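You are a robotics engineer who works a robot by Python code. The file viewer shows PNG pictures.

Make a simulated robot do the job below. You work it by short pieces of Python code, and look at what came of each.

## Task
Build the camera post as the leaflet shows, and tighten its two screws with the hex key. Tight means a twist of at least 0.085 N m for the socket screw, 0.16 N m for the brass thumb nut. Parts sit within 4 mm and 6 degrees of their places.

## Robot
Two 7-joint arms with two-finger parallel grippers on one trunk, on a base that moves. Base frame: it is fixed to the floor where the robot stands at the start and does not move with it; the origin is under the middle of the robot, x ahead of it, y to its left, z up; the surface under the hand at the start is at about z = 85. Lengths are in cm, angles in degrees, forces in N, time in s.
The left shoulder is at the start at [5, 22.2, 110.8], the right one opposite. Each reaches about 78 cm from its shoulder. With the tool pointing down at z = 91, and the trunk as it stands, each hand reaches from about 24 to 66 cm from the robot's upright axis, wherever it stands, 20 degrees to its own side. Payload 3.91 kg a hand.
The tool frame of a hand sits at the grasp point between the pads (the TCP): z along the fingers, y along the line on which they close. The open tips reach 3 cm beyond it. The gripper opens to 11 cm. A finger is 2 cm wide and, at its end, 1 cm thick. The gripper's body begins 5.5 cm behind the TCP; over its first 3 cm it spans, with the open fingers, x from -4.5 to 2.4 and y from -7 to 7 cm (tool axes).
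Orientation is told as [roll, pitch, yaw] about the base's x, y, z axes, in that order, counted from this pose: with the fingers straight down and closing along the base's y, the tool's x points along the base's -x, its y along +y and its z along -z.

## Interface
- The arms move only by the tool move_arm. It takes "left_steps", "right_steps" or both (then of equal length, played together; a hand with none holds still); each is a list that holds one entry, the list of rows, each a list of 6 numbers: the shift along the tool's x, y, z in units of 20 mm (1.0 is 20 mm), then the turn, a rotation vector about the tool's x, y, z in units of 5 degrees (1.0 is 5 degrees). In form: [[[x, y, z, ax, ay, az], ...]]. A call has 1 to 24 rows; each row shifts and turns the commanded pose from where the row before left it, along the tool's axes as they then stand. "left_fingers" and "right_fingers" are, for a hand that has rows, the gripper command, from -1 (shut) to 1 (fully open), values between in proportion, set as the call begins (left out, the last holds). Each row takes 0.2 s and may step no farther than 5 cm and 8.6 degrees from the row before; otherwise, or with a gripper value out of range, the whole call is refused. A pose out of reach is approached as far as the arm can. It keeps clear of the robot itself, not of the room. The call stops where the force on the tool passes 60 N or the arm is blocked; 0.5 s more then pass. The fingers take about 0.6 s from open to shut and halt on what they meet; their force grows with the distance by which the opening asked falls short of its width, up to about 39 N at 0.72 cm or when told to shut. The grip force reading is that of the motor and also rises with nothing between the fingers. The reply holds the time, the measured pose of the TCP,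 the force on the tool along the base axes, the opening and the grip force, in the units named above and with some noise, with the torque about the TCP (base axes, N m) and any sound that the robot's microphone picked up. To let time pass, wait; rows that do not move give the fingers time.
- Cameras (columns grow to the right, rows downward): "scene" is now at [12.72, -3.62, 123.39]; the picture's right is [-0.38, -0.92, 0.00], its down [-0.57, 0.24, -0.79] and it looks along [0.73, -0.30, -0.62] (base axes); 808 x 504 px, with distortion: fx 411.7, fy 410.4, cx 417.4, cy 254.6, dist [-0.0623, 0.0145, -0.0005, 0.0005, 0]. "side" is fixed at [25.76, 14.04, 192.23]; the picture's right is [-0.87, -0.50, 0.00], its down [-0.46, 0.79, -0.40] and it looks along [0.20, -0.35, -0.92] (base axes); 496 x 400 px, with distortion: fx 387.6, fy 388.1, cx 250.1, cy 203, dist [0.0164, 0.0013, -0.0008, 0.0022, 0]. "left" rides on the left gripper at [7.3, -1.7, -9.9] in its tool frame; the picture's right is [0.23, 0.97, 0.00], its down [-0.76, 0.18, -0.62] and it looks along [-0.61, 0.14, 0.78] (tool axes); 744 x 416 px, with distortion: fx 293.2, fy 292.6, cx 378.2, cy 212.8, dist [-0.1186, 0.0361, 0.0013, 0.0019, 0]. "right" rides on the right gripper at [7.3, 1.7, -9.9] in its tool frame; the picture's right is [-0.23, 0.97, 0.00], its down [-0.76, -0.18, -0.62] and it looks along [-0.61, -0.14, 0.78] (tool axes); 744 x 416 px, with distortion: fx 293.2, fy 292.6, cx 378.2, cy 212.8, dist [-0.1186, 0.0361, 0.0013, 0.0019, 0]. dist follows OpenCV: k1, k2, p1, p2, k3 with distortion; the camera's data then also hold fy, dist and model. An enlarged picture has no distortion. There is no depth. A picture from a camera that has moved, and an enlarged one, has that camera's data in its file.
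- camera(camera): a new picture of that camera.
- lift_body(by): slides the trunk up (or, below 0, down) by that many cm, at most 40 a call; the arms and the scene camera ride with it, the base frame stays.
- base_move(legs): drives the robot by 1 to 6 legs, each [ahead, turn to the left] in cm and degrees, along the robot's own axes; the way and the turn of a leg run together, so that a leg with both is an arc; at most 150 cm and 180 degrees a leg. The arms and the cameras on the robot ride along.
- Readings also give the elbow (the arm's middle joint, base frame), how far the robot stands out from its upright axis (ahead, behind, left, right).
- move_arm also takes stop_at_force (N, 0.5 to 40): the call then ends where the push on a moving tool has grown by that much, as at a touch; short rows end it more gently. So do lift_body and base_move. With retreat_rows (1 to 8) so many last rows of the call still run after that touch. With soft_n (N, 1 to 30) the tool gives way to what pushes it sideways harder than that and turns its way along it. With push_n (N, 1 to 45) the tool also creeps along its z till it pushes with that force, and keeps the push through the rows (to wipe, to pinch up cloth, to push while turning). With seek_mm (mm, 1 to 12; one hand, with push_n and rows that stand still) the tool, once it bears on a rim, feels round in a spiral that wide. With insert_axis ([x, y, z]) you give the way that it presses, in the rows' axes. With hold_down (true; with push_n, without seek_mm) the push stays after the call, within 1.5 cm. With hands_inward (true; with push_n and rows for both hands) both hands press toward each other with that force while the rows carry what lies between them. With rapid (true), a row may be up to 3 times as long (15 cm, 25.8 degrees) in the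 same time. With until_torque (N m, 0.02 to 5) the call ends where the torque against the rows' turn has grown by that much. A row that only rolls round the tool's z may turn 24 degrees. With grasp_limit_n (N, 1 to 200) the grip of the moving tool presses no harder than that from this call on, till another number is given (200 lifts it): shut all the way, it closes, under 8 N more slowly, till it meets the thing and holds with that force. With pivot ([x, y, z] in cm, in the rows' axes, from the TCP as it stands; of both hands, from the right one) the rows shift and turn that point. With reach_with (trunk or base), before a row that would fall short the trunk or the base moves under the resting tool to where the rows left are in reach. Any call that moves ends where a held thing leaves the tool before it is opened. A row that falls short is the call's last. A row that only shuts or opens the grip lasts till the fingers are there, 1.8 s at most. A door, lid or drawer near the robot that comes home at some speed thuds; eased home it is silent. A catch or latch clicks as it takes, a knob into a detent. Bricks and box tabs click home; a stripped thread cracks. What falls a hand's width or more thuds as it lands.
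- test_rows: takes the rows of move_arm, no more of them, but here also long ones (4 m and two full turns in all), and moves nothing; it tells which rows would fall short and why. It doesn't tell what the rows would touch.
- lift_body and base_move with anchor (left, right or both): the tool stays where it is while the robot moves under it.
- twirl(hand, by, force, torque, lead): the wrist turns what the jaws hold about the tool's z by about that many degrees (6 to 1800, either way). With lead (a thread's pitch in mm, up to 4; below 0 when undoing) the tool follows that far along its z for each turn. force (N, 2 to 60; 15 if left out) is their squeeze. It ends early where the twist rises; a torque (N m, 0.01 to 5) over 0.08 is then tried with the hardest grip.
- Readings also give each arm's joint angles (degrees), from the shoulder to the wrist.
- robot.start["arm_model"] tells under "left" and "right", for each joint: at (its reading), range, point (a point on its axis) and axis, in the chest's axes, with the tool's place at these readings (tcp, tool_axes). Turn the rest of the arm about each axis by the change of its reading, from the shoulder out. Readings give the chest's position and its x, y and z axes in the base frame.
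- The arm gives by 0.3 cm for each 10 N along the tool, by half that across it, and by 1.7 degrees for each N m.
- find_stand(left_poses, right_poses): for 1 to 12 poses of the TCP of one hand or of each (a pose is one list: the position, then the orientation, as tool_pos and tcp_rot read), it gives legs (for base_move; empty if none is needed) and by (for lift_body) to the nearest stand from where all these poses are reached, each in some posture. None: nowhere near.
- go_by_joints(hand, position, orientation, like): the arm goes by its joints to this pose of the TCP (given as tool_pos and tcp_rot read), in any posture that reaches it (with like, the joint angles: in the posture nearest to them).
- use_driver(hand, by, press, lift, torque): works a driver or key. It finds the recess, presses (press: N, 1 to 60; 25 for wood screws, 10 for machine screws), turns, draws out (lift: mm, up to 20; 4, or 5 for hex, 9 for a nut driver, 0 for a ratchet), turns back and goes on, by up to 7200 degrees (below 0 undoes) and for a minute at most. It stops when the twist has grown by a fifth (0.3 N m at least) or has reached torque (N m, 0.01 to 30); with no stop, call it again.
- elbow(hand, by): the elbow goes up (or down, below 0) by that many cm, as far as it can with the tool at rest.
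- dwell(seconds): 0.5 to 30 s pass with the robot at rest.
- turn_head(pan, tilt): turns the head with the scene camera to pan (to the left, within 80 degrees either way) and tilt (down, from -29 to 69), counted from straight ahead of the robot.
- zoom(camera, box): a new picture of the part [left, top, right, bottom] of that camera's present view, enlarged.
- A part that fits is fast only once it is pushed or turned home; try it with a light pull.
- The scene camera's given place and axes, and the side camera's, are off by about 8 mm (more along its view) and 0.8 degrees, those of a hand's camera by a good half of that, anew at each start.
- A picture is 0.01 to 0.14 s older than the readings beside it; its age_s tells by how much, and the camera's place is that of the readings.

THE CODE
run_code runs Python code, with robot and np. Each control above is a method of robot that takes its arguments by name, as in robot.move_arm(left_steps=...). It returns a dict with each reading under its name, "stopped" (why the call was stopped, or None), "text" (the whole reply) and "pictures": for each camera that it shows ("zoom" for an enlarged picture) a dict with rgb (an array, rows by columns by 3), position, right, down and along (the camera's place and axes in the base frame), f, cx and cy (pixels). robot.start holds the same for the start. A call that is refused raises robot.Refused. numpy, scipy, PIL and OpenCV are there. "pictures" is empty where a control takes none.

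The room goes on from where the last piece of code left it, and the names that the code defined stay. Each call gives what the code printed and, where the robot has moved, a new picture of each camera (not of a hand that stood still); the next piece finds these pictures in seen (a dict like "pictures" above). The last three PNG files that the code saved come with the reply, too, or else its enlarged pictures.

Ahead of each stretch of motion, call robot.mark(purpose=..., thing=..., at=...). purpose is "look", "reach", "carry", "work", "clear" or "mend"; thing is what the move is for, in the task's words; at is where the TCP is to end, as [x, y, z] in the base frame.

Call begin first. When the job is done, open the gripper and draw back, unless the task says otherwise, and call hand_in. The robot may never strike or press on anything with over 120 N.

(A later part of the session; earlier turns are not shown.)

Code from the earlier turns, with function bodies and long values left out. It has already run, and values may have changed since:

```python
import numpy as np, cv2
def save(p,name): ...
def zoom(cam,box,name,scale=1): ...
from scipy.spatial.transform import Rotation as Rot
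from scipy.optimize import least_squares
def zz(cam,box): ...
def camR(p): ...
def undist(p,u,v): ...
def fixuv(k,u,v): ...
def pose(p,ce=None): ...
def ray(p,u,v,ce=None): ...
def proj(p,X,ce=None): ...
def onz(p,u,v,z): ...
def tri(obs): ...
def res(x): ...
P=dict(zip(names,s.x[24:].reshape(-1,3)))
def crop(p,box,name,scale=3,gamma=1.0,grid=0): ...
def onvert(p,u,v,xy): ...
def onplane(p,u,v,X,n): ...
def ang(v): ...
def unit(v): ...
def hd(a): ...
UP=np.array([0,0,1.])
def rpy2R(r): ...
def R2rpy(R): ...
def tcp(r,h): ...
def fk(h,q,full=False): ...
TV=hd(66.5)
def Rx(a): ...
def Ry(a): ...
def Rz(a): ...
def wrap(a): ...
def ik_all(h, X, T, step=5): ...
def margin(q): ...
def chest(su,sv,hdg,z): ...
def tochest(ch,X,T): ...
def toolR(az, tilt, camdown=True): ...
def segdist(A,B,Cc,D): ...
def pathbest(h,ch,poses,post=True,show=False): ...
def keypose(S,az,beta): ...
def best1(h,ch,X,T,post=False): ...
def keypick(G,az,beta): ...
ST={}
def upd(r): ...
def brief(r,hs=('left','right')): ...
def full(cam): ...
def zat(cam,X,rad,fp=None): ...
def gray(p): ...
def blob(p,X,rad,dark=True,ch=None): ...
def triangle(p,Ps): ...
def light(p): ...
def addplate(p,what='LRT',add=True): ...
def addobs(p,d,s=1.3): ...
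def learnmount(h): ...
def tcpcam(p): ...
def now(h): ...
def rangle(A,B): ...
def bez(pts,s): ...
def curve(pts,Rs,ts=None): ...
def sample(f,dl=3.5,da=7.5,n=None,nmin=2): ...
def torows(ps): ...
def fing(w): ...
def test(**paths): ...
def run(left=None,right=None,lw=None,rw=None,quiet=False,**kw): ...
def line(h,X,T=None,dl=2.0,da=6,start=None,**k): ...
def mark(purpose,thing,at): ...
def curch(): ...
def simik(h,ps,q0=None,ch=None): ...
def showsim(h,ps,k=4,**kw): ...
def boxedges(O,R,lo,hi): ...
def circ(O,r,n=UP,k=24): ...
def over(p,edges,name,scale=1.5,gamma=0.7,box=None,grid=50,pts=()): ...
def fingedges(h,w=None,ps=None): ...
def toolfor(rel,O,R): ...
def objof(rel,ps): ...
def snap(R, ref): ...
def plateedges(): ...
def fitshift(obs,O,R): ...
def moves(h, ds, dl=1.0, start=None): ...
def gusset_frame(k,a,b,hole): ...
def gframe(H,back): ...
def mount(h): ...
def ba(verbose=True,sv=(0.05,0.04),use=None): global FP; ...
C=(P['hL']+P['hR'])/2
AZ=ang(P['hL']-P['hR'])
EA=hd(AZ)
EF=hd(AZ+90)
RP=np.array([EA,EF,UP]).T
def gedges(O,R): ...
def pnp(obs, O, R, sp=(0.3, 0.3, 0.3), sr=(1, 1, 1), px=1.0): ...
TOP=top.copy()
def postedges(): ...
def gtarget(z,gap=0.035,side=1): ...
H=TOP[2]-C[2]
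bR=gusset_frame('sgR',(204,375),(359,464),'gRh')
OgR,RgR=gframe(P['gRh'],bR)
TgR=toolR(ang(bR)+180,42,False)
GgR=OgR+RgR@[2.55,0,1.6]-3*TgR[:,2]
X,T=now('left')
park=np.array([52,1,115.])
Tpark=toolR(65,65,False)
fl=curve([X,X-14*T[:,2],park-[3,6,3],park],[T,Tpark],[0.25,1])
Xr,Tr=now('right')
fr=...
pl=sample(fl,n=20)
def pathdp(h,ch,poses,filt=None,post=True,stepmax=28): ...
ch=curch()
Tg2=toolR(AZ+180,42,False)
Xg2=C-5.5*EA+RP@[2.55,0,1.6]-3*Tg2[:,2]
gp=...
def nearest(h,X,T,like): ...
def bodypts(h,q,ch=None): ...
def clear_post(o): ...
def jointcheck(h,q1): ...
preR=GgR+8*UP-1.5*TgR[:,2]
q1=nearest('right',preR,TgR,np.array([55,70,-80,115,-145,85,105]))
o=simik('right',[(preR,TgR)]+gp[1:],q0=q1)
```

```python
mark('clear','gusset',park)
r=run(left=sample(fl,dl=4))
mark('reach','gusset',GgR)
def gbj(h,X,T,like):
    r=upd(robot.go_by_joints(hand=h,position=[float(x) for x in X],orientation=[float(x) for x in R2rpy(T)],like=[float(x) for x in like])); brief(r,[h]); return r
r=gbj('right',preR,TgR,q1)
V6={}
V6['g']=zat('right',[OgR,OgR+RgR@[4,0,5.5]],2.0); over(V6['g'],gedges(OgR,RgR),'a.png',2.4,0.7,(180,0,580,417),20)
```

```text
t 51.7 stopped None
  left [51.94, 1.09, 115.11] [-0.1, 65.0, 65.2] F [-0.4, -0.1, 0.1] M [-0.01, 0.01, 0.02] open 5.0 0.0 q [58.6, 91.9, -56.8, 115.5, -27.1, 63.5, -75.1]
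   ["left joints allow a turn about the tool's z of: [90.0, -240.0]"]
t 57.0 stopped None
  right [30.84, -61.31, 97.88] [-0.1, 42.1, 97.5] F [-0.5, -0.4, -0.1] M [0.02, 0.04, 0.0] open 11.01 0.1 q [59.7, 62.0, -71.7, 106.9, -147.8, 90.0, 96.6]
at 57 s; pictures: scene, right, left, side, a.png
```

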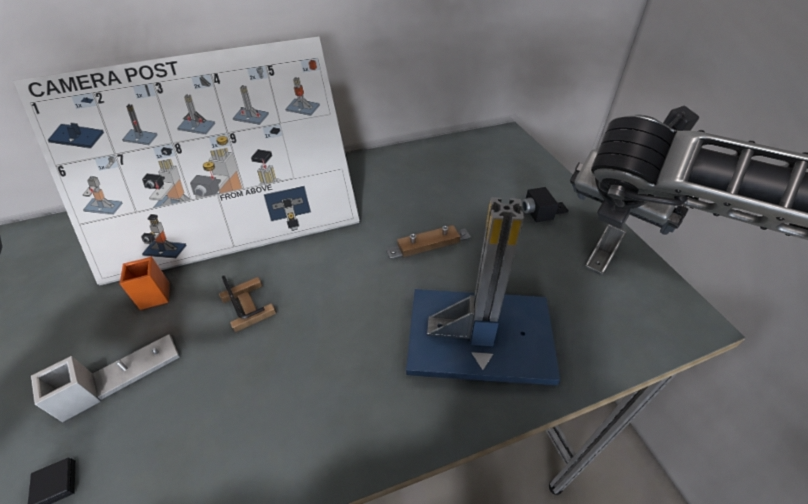

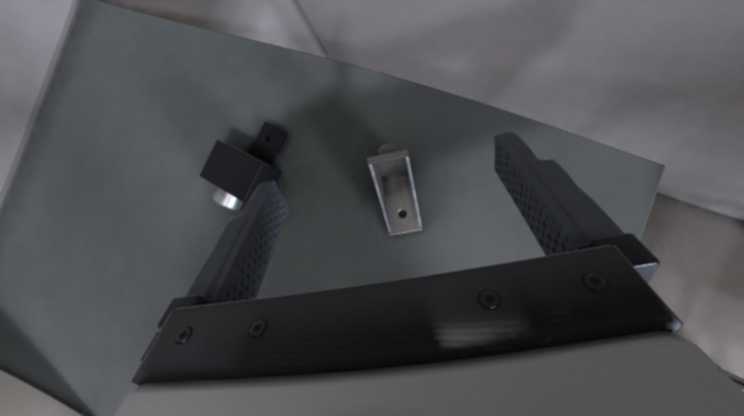

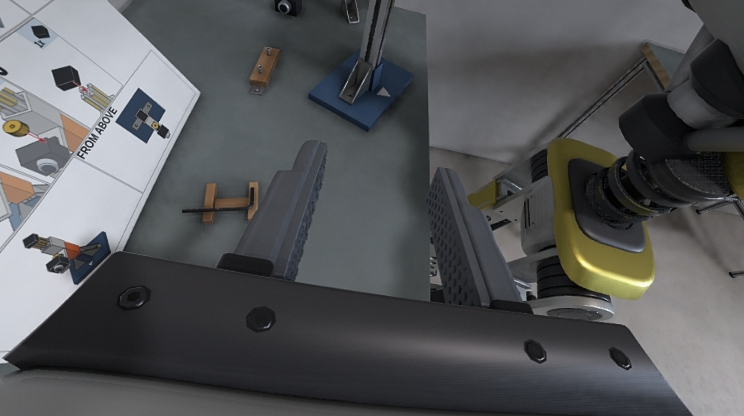

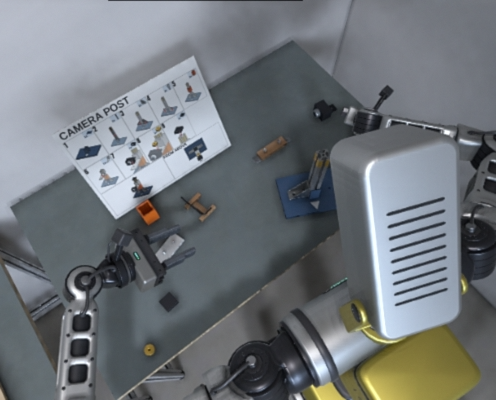

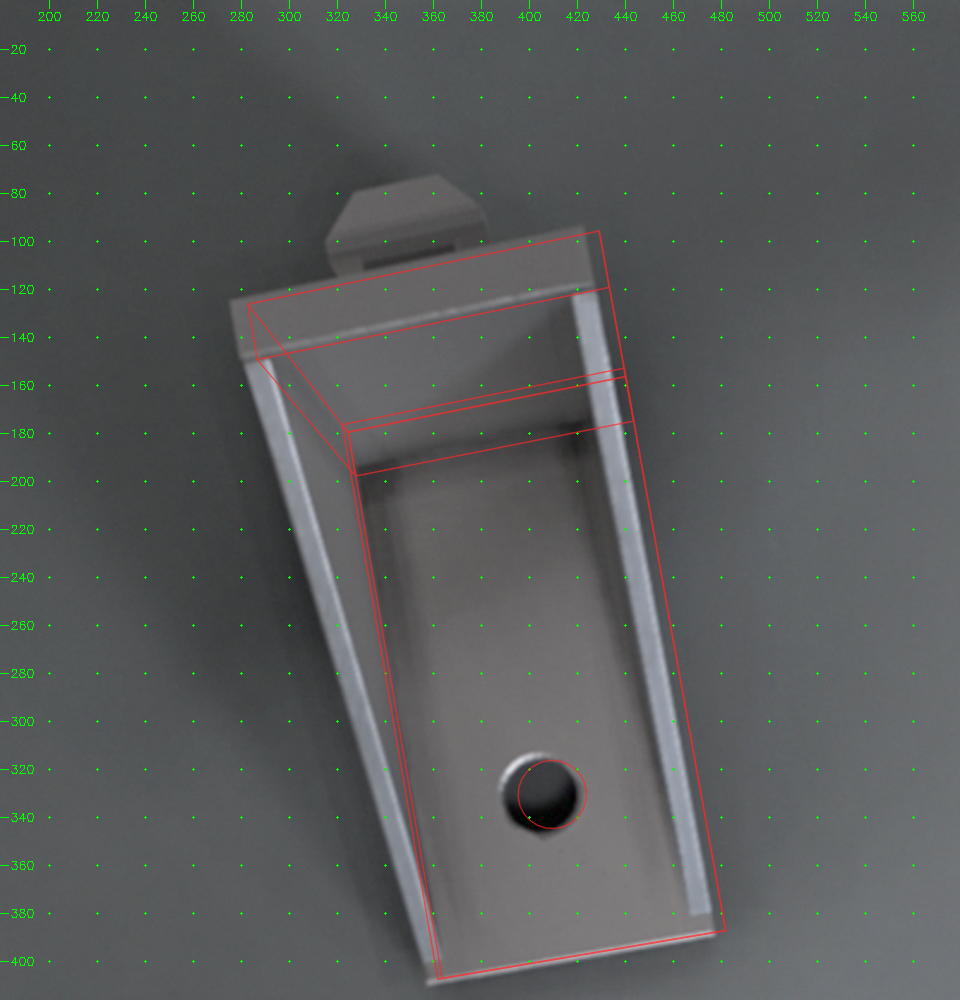

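```python
p=V6['g']; addobs(p,dict(gRh=(404.5,329.5)),1.5)
V6['cam']=zz('right',[185,110,305,225])
OgR,RgR=pnp([(p,(3.95,1.39,5.5),(275,124.5)),(p,(3.95,-1.39,5.5),(423,93.5)),(p,(3.5,1.39,5.5),(279,148)),(p,(3.5,-1.39,5.5),(427,117)),(p,(0,0,.42),(404.5,329.5)),(p,(-1.57,1.39,.42),(357,410)),(p,(-1.57,-1.39,.42),(478,388))],OgR,RgR,sp=(.3,.3,.1),sr=(.1,.1,1))
TgR=toolR(ang(RgR[:,0])+180,42,False); GgR=OgR+RgR@[2.55,0,1.6]-3*TgR[:,2]
X,T=now('right')
r=run(right=sample(curve([X,GgR+3*UP-0.5*TgR[:,2],GgR],[T,TgR]),dl=2.0),rw=5.2,quiet=True)
r=run(right=[[0]*6]*4,rw=0)
X,T=now('right'); print(X-GgR,rangle(T,TgR))
V6['gg']=zat('right',[OgR,OgR+RgR@[4,0,5.5]],1.6); over(V6['gg'],gedges(OgR,RgR),'a.png',2.4,0.7,(180,0,580,417),20)
```

```text
pnp [0.   0.09 0.24 0.01 0.   0.18] res [ 0.5  0.1 -0.7 -0.1  0.6 -0.1 -0.4  0.2  0.3  1.3  0.3 -1.4 -0.5 -0.1]
t 59.8 stopped None
  right [30.79, -62.21, 88.8] [0.2, 41.9, 98.1] F [0.5, 0.4, 0.0] M [0.04, 0.07, 0.03] open 2.7 38.6 q [51.4, 57.4, -75.1, 96.7, -155.4, 79.3, 101.0]
   ["right joints allow a turn about the tool's z of: [80.0, -300.0]"]
[-0.25  0.18 -0.21] 0.2681090393771137
at 60 s; pictures: scene, right, side, a.png
```

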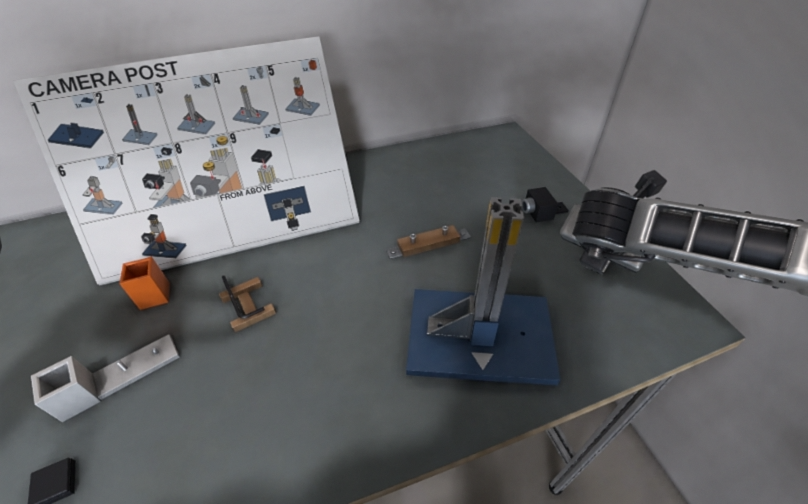

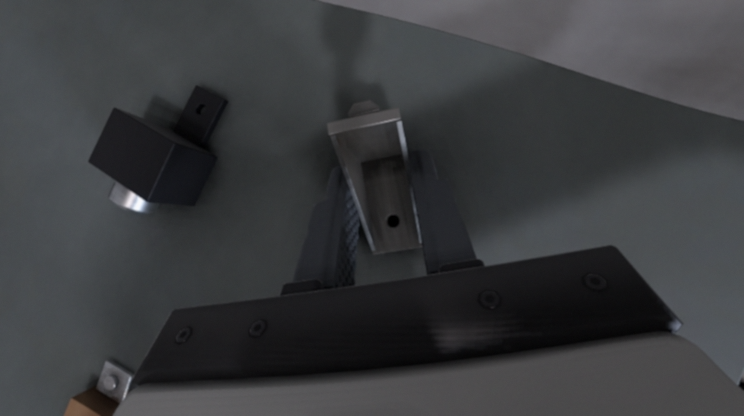

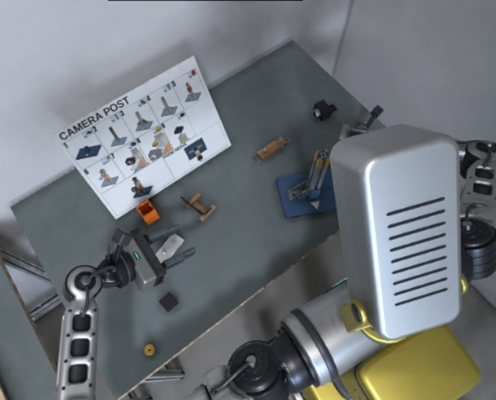

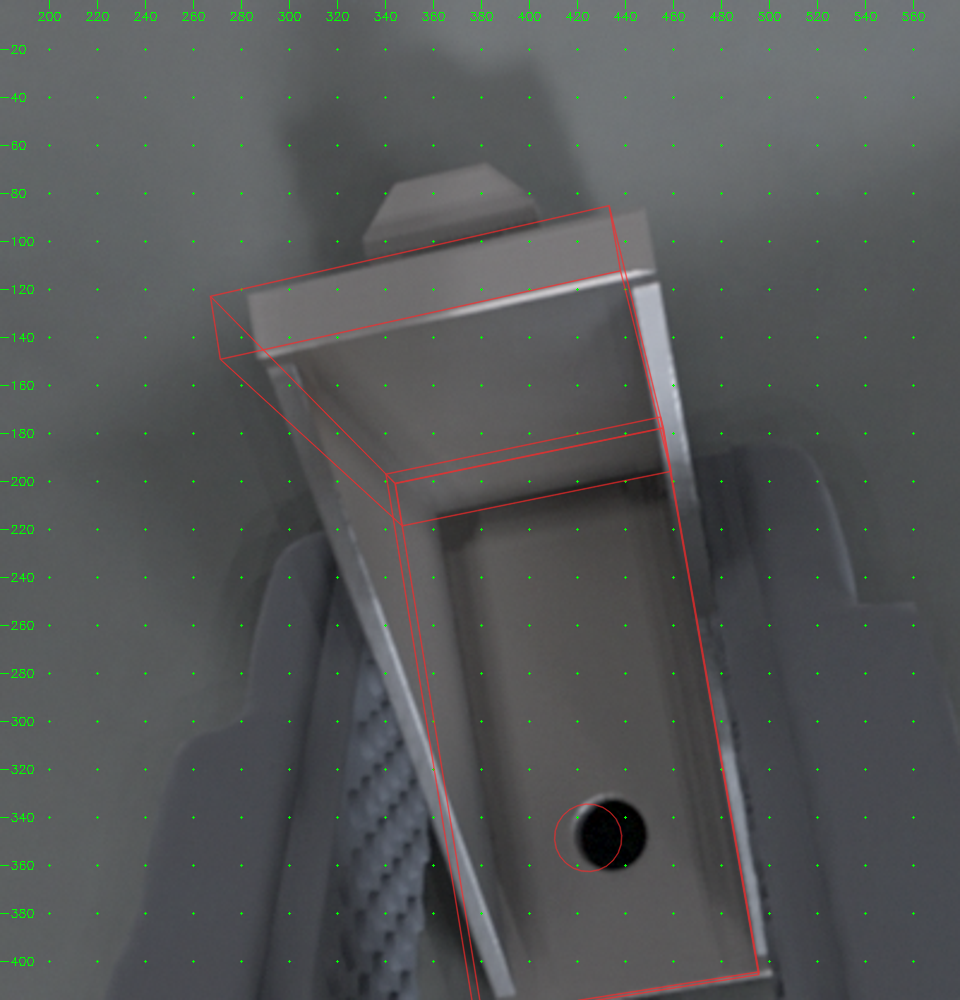

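```python
p=V6['gg']
O,R=pnp([(p,(3.95,1.39,5.5),(283,122)),(p,(3.95,-1.39,5.5),(448,86.5)),(p,(3.5,1.39,5.5),(287,149)),(p,(3.5,-1.39,5.5),(452.5,113)),(p,(0,0,.42),(433.5,346)),(p,(-1.57,-1.39,.42),(501,405))],OgR,RgR,sr=(.3,.3,.4))
X,T=now('right'); relR=(T.T@(O-X),T.T@R); print(relR)
CMD={}
_run=run
def run(left=None,right=None,lw=None,rw=None,quiet=False,**kw):
    r=_run(left,right,lw,rw,quiet,**kw)
    for h,pth in(('left',left),('right',right)):
        if pth is None: continue
        if r['stopped'] or any(k in kw for k in('push_n','soft_n','pivot')) or h not in CMD: CMD[h]=now(h); continue
        X,T=CMD[h]
        for row in (torows(pth) if isinstance(pth[0],tuple) else pth):
            X=X+T@np.array(row[:3])*2; T=T@Rot.from_rotvec(np.radians(np.array(row[3:])*5)).as_matrix()
        CMD[h]=(X,T)
        if not quiet: x,t=now(h); print('   actual-cmd',(x-X)@RP,np.degrees(Rot.from_matrix(t@T.T).as_rotvec())@RP)
    return r
CMD['right']=now('right'); CMD['left']=now('left')
V6['top']=zat('scene',[TOP],2.5); print(blob(V6['top'],TOP,0.35),proj(V6['top'],TOP))
Xu,Tu=toolfor(relR,*gtarget(H+0.45,0.06,-1))
pa=sample(curve([X,X+20*UP,Xu-10*EA-3*EF+5*UP,Xu],[T,Tu],[0.1,0.9]),dl=4,da=8)
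print(len(pa),test(right=pa+[(Xu-21.5*UP,Tu)]))
for (q,e,E),ps in list(zip(simik('right',pa),pa))[::2]: O,R=objof(relR,ps); print(np.round(q).astype(int),round(e,1),'post %.1f'%clear_post(bodypts('right',q)),np.round((O+R@[3.95,0,0]-C)@RP,1))
```

```text
pnp [ 0.01 -0.18 -0.13  0.16 -0.15 -0.45] res [ 0.2  0.2 -0.4 -0.1  0.1 -0.7 -0.3  0.4 -0.8  1.1  1.6 -0.6]
(array([-2.75, -0.05,  2.58]), array([[ 0.75,  0.01,  0.67],
       [ 0.01, -1.  ,  0.01],
       [ 0.67,  0.  , -0.75]]))
(460.7393173198483, 257.54698693636743) [400.92 254.42]
20 every row is in reach
[  54   58  -78   97 -154   78  102] 0.0 post 5.6 [-21.5 -18.2  -1.4]
[  62   62  -80  104 -149   84  100] 0.0 post 5.4 [-21.3 -17.8   4.3]
[  67   71  -80  114 -144   76   86] 0.0 post 8.6 [-20.  -17.3   9.3]
[  71   80  -77  121 -135   68   69] 0.0 post 10.9 [-18.3 -16.   13.6]
[  74   86  -75  124 -122   60   49] 0.0 post 11.4 [-16.3 -14.   17.1]
[  77   91  -72  125 -105   55   27] 0.0 post 12.1 [-14.1 -11.6  19.8]
[ 79  92 -70 124 -88  55   4] 0.0 post 10.4 [-11.7  -8.9  21.7]
[ 80  91 -69 122 -74  58 -15] 0.0 post 7.7 [-9.2 -6.  22.8]
[ 80  87 -69 119 -65  63 -31] 0.0 post 5.0 [-6.6 -3.2 23.2]
[ 80  81 -69 118 -61  66 -39] 0.0 post 1.3 [-3.1 -0.5 22.4]
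at 60 s; pictures: scene, side, 239_zoom.png
```

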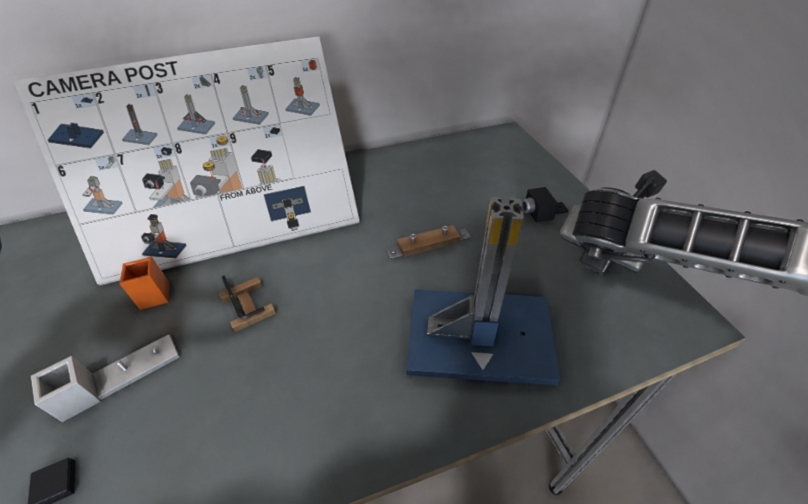

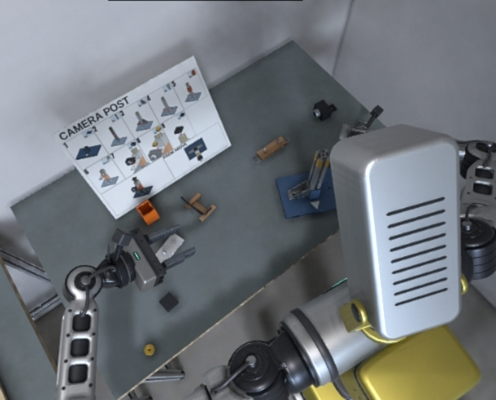

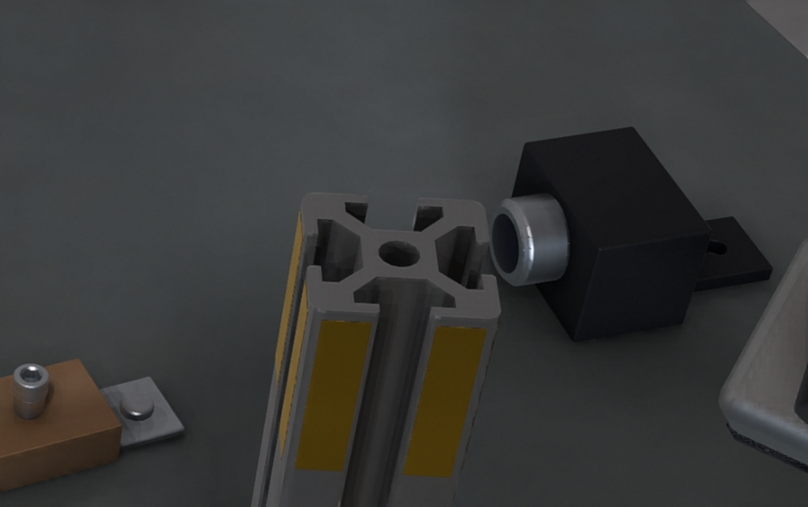

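```python
mark('carry','gusset',Xu-21.7*UP)
r=run(right=pa)
O,R=objof(relR,now('right')); print((O+R@[3.95,0,0]-TOP)@RP,np.degrees(Rot.from_matrix(R@RP.T).as_rotvec())@RP)
for cam,nm in zip(('scene','right'),'abc'):
    V6[cam]=zat(cam,[TOP,TOP+5.5*UP-1.5*EA],2.0); over(V6[cam],postedges()+gedges(O,R),nm+'.png',2,0.7,(150,0,650,V6[cam]['rgb'].shape[0]),20)
```

```text
t 64.1 stopped None
  right [31.29, -41.46, 112.14] [0.8, 41.9, -137.1] F [-0.1, 0.2, -0.4] M [-0.04, 0.01, 0.02] open 2.7 39.2 q [71.9, 78.0, -60.9, 119.3, -64.9, 66.2, -35.3]
   ["right joints allow a turn about the tool's z of: [210.0, -140.0]"]
   actual-cmd [ 0.18 -0.18  0.37] [-0.16 -0.13  0.04]
[-1.37 -0.19  0.83] [-0.16 -0.13  0.04]
at 64 s; pictures: scene, right, side, a.png, b.png
```

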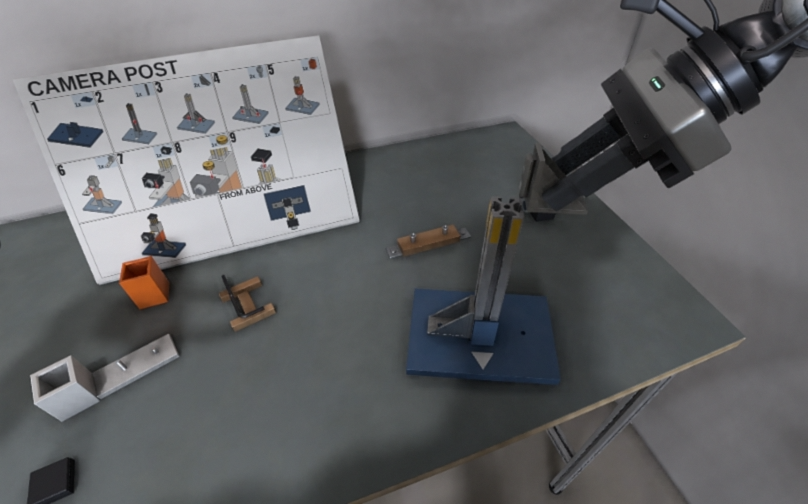

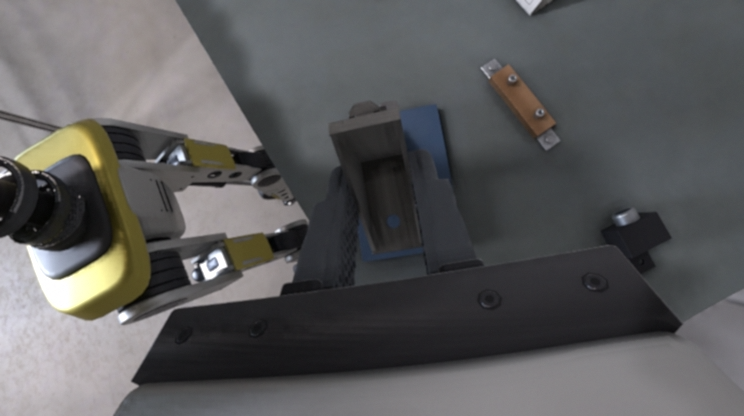

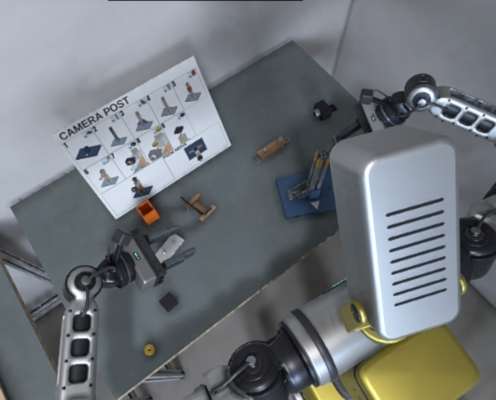

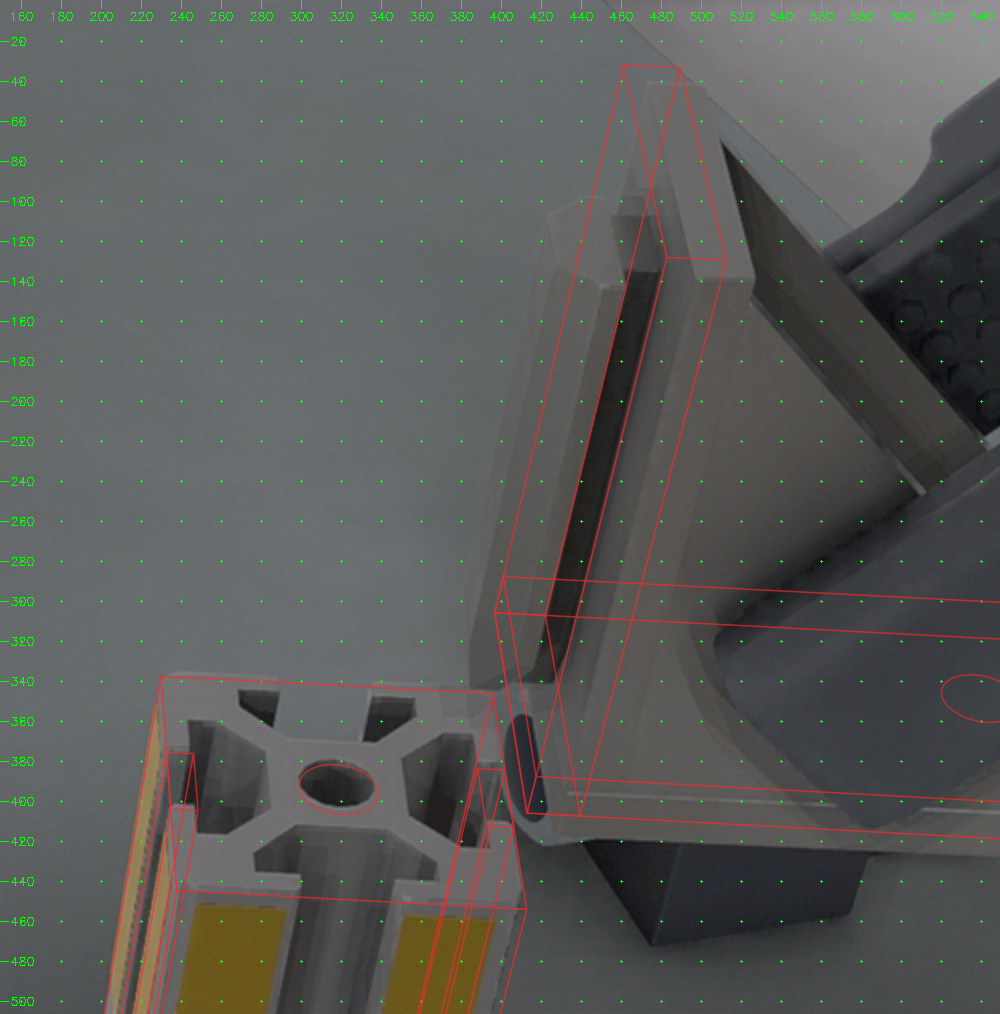

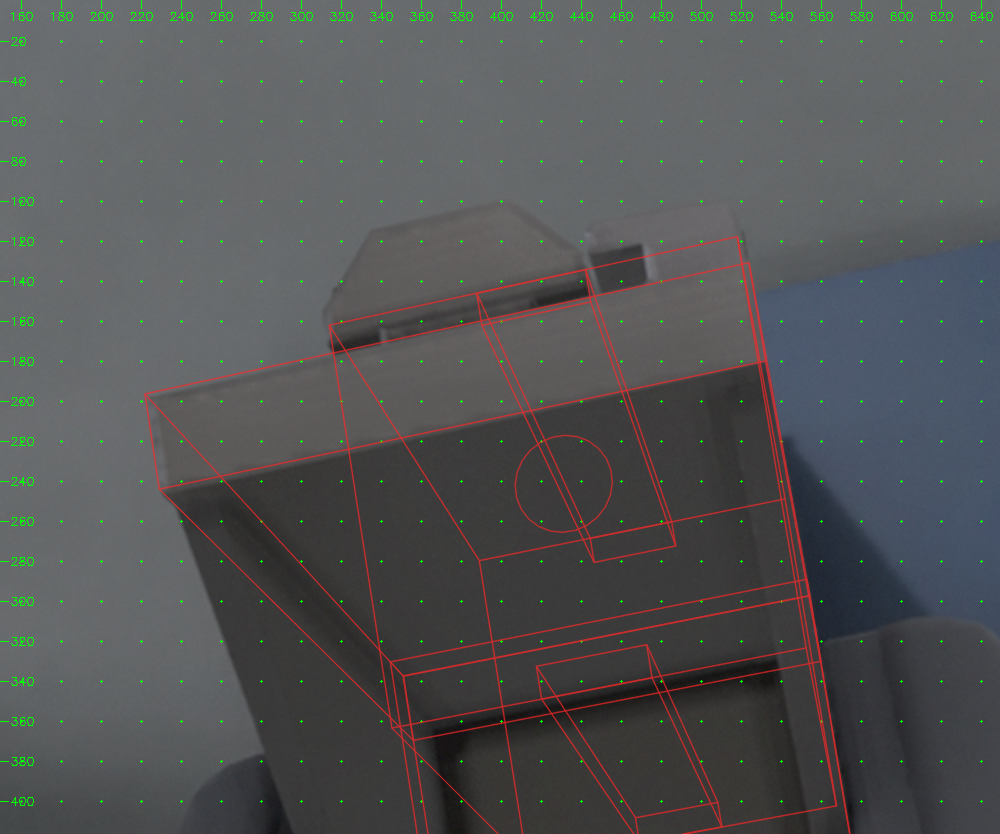

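```python
def joint(h,held,fixed_own,sp=0.25,sr=0.25):
    # held: (picture of another camera, point in tool frame, uv); fixed_own: (own picture, world point, uv)
    X,T=now(h)
    def f(x):
        dR=Rot.from_rotvec(np.radians(x[3:])).as_matrix(); r=[]
        for p,q,uv in held: r.append(proj(p,X+x[:3]+dR@T@np.array(q))-uv)
        for p,W,uv in fixed_own: r.append((proj(p,X+dR.T@(np.array(W)-X-x[:3]))-uv)/1.5)
        return np.r_[np.concatenate(r),x[:3]/sp,x[3:]/sr]
    s=least_squares(f,np.zeros(6),loss='soft_l1',f_scale=2); x=s.x; print('tool error',x[:3]@RP,x[3:]@RP,'res',np.round(s.fun[:-6],1))
    return X+x[:3],Rot.from_rotvec(np.radians(x[3:])).as_matrix()@T
ps_,pr_=V6['scene'],V6['right']
top2=onz(ps_,317.5,391,TOP[2]); print((top2-TOP)@RP)
g=lambda q:relR[0]+relR[1]@np.array(q)
Xt,Tt=joint('right',[(ps_,g((3.95,-1.39,5.5)),(473,41)),(ps_,g((3.95,1.39,5.5)),(498,139)),(ps_,g((3.5,-1.39,5.5)),(502,42)),(ps_,g((3.5,1.39,5.5)),(527,140)),(ps_,g((3.5,1.39,0.42)),(458,396.5))][:4],
   [(pr_,top2+RP@[1.26,-.4,0],(444,126)),(pr_,top2+RP@[1.5,-.41,0],(442,112)),(pr_,top2+RP@[1.26,-.78,0],(471,121))])
O,R=objof(relR,(Xt,Tt)); print('back bottom',(O+R@[3.95,0,0]-top2)@RP,'rot',np.degrees(Rot.from_matrix(R@RP.T).as_rotvec())@RP)
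over(ps_,gedges(O,R),'a.png',2.5,0.6,(300,200,650,470),20)
```

```text
[ 0.02 -0.09  0.  ]
tool error [-0.25 -0.04 -0.17] [-0.25  0.    0.26] res [ 1.2  0.6 -1.  -0.9  0.3  0.8 -0.4 -0.6  0.2  0.6  0.2 -1.  -0.2  0.2]
back bottom [-1.64 -0.14  0.66] rot [-0.41 -0.13  0.29]
at 64 s; pictures: a.png
```

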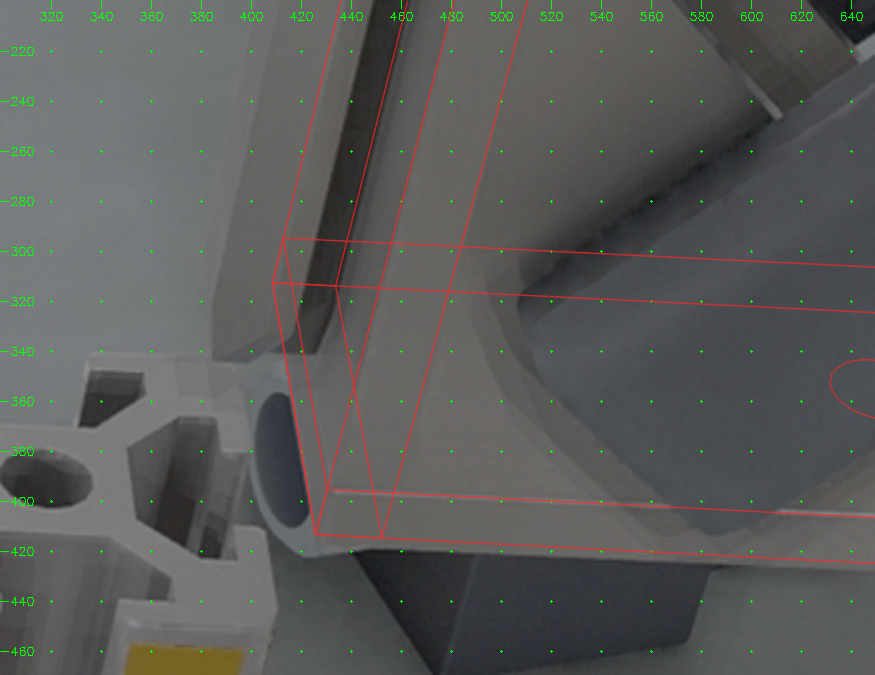

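```python
TOP=top2
p1=toolfor(relR,*gtarget(H+0.3,0.045,-1)); p2=toolfor(relR,*gtarget(H-2.0,0.045,-1))
pa=[(Xt,Tt)]+[p1]+sample(curve([p1[0],p2[0]],[p1[1],p2[1]]),dl=0.3)[1:]
r=run(right=pa,stop_at_force=4)
for cam,nm in zip(('scene','right'),'abc'):
    V6[cam]=zat(cam,[TOP-2*UP,TOP+3.5*UP-1.5*EA],2.0); over(V6[cam],[],nm+'.png',1.8,0.7,(150,0,650,V6[cam]['rgb'].shape[0]),50)
```

```text
t 66.4 stopped None
  right [31.39, -41.12, 109.5] [0.1, 41.8, -138.1] F [-0.8, -0.5, -1.1] M [-0.02, -0.01, -0.02] open 2.7 38.6 q [68.3, 78.8, -62.8, 120.5, -67.0, 62.1, -36.6]
   ["right joints allow a turn about the tool's z of: [210.0, -130.0]"]
   actual-cmd [-0.1  -0.14  0.17] [-0.1  -0.09 -0.29]
at 66 s; pictures: scene, right, side, a.png, b.png
```

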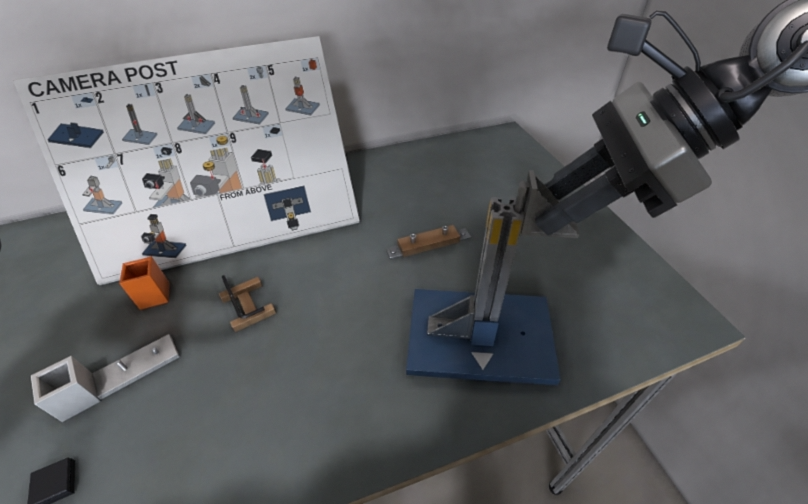

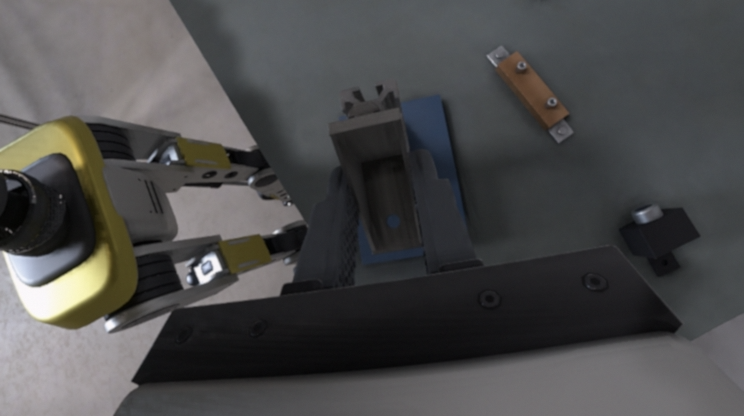

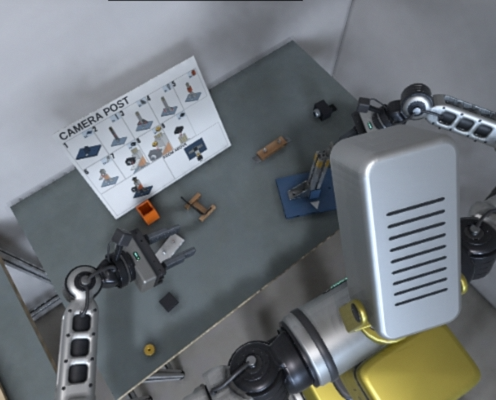

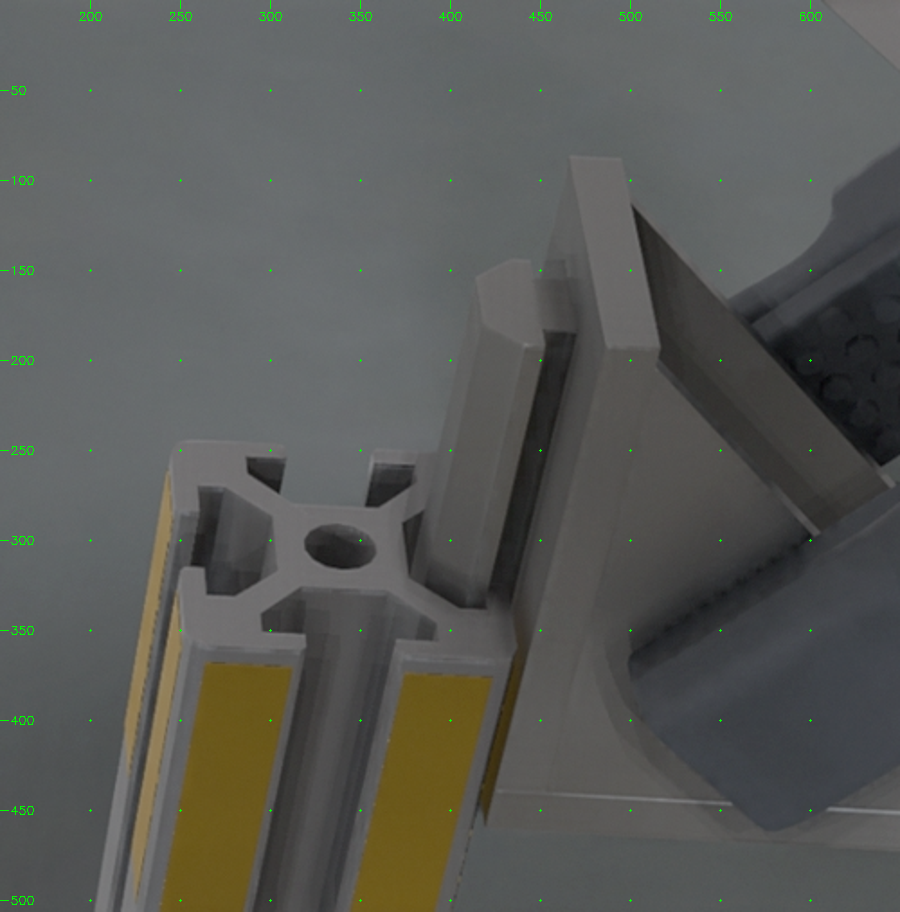

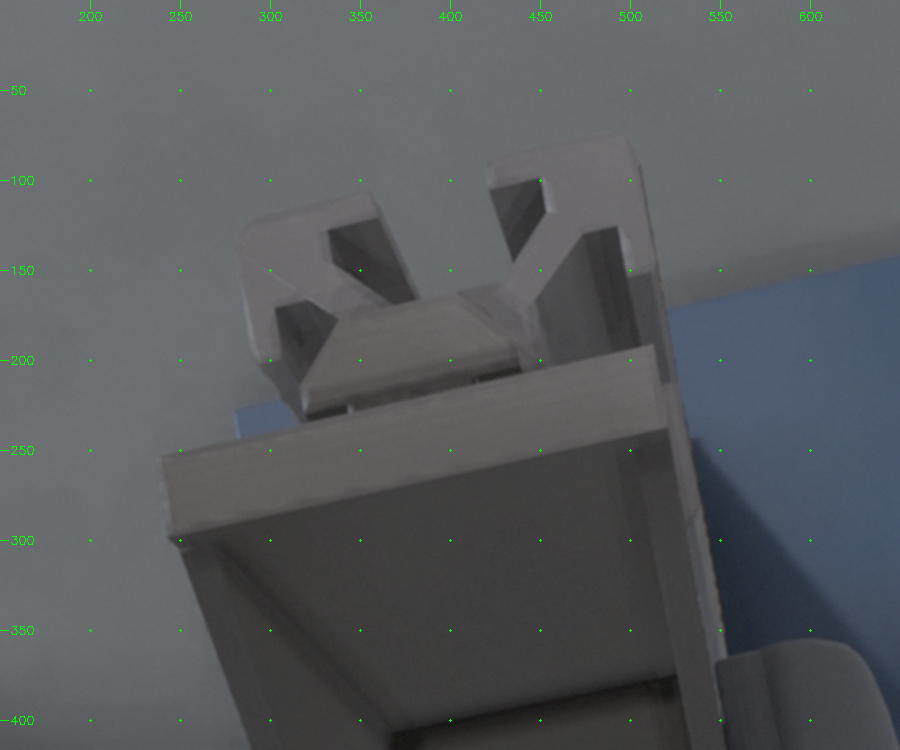

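```python
r=run(right=moves('right',[RP@[-0.03,0.0,-18.5]],dl=1.0),stop_at_force=7)
O,R=objof(relR,now('right')); print((O-C)@RP)
V6['hole']=zat('right',[P['hR']+0.4*UP],1.0); over(V6['hole'],[],'a.png',3,0.4,(250,100,500,330),20)
print(proj(V6['hole'],P['hR']),proj(V6['hole'],P['hR']+1.0*UP),proj(V6['hole'],P['hR']+0.1*EA),proj(V6['hole'],P['hR']+0.1*EF))
V6['s']=zat('scene',[P['hR']-2*EA,C+6*UP,C],1.5); over(V6['s'],gedges(C-5.5*EA+0.1*UP,RP),'b.png',2,0.7,(150,0,650,507),50)
```

```text
t 74.2 stopped None
  right [31.24, -41.32, 90.93] [0.2, 41.8, -138.1] F [0.6, 0.2, -1.5] M [-0.04, 0.01, -0.03] open 2.7 39.3 q [50.8, 72.5, -77.9, 110.7, -75.9, 38.7, -53.4]
   ["right joints allow a turn about the tool's z of: [230.0, -120.0]"]
   actual-cmd [-0.01 -0.23  0.22] [-0.06 -0.15 -0.19]
[-5.47  0.06  0.78]
[372.35 206.68] [362.21 205.32] [370.59 196.47] [362.16 208.44]
at 74 s; pictures: scene, right, side, a.png, b.png
```

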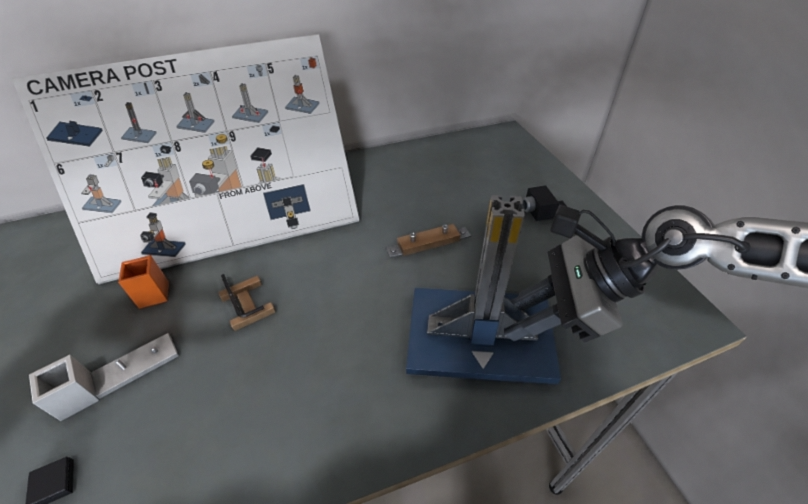

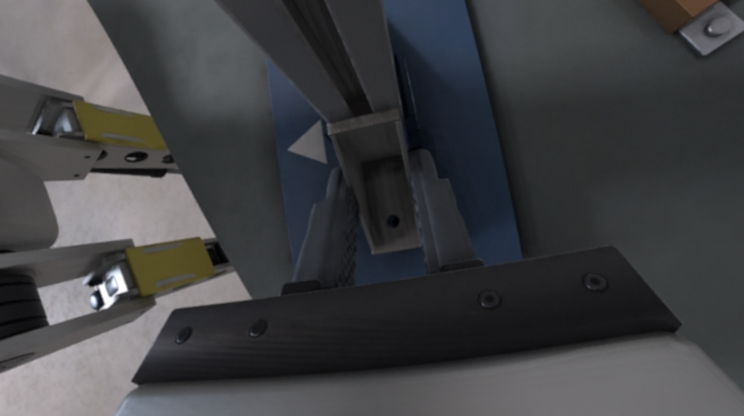

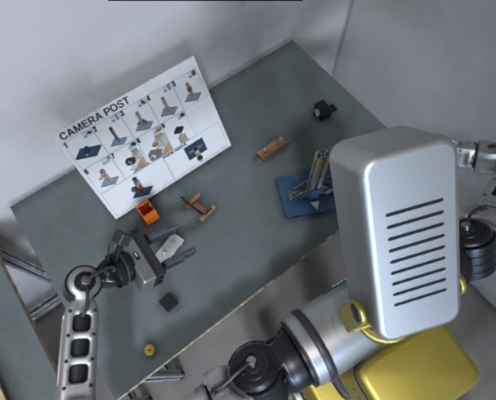

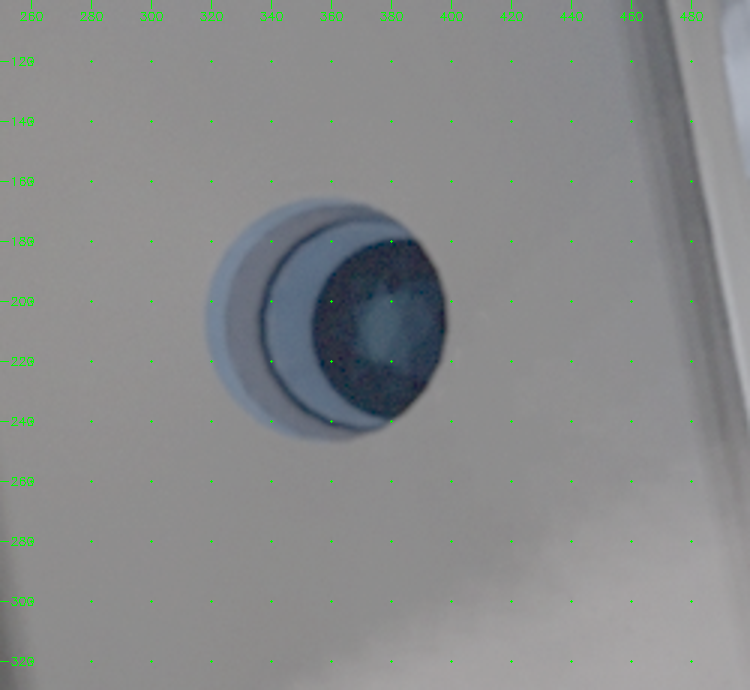

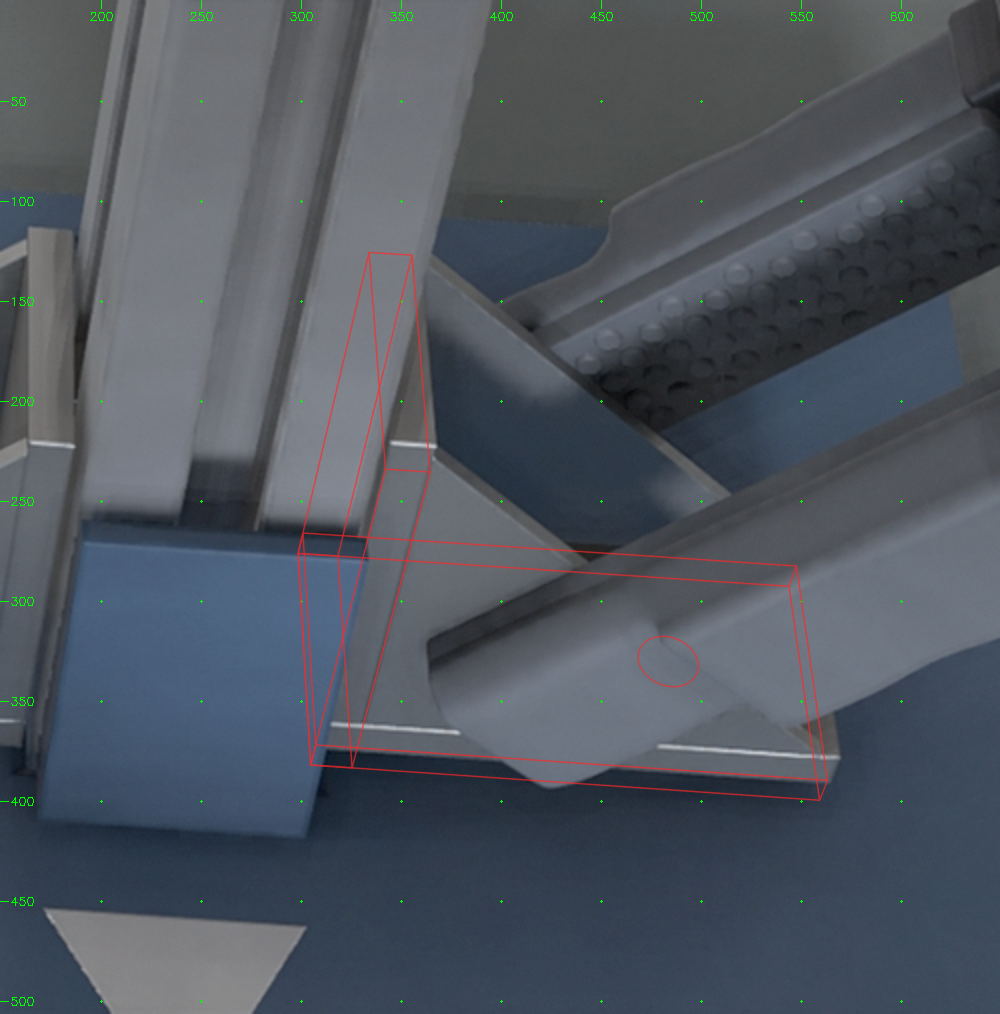

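```python
r=run(right=moves('right',[[0,0,-0.9]],dl=0.15),stop_at_force=4)
X,T=now('right')
V6['body']=zat('scene',[X-4*T[:,2],X-17*T[:,2]],6); over(V6['body'],boxedges(X,T,[-2.4,-5.5,-12],[2.4,5.5,-5.5]),'a.png',1.6,0.6,(50,0,760,507),50)
V6['hole']=zat('right',[P['hR']+0.4*UP],1.0); over(V6['hole'],[],'b.png',3,0.4,(250,100,500,330),20)
t,M=mount('right'); pf=full('right')
Xn,Tn=now('right')
for nm,(u,v) in dict(a=(172,310),b=(613,246),c=(135,381),d=(682,325)).items():
    print(nm,(onplane(pf,u,v,Xn+Tn@[2.4,0,0],Tn[:,0])-Xn)@Tn)
```

```text
t 76.0 stopped stopped in row 6 (right hand): the force on the tool changed by as much as was asked; the commanded pose now lies on the row's line, as far along as the tool got
  right [31.31, -41.28, 90.48] [0.2, 41.9, -138.0] F [-0.6, 0.0, 0.0] M [0.03, -0.05, -0.01] open 2.7 38.7 q [50.2, 72.2, -77.9, 110.1, -75.7, 38.3, -54.1]
   ["right joints allow a turn about the tool's z of: [230.0, -120.0]", "stopped in row 6 (right hand): the force on the tool changed by as much as was asked; the commanded pose now lies on the row's line, as far along as the tool got"]
a [ 2.4  -5.31 -5.64]
b [ 2.4   5.38 -5.62]
c [ 2.4  -5.17 -7.45]
d [ 2.4   5.39 -7.44]
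at 76 s; pictures: scene, right, side, a.png, b.png
```

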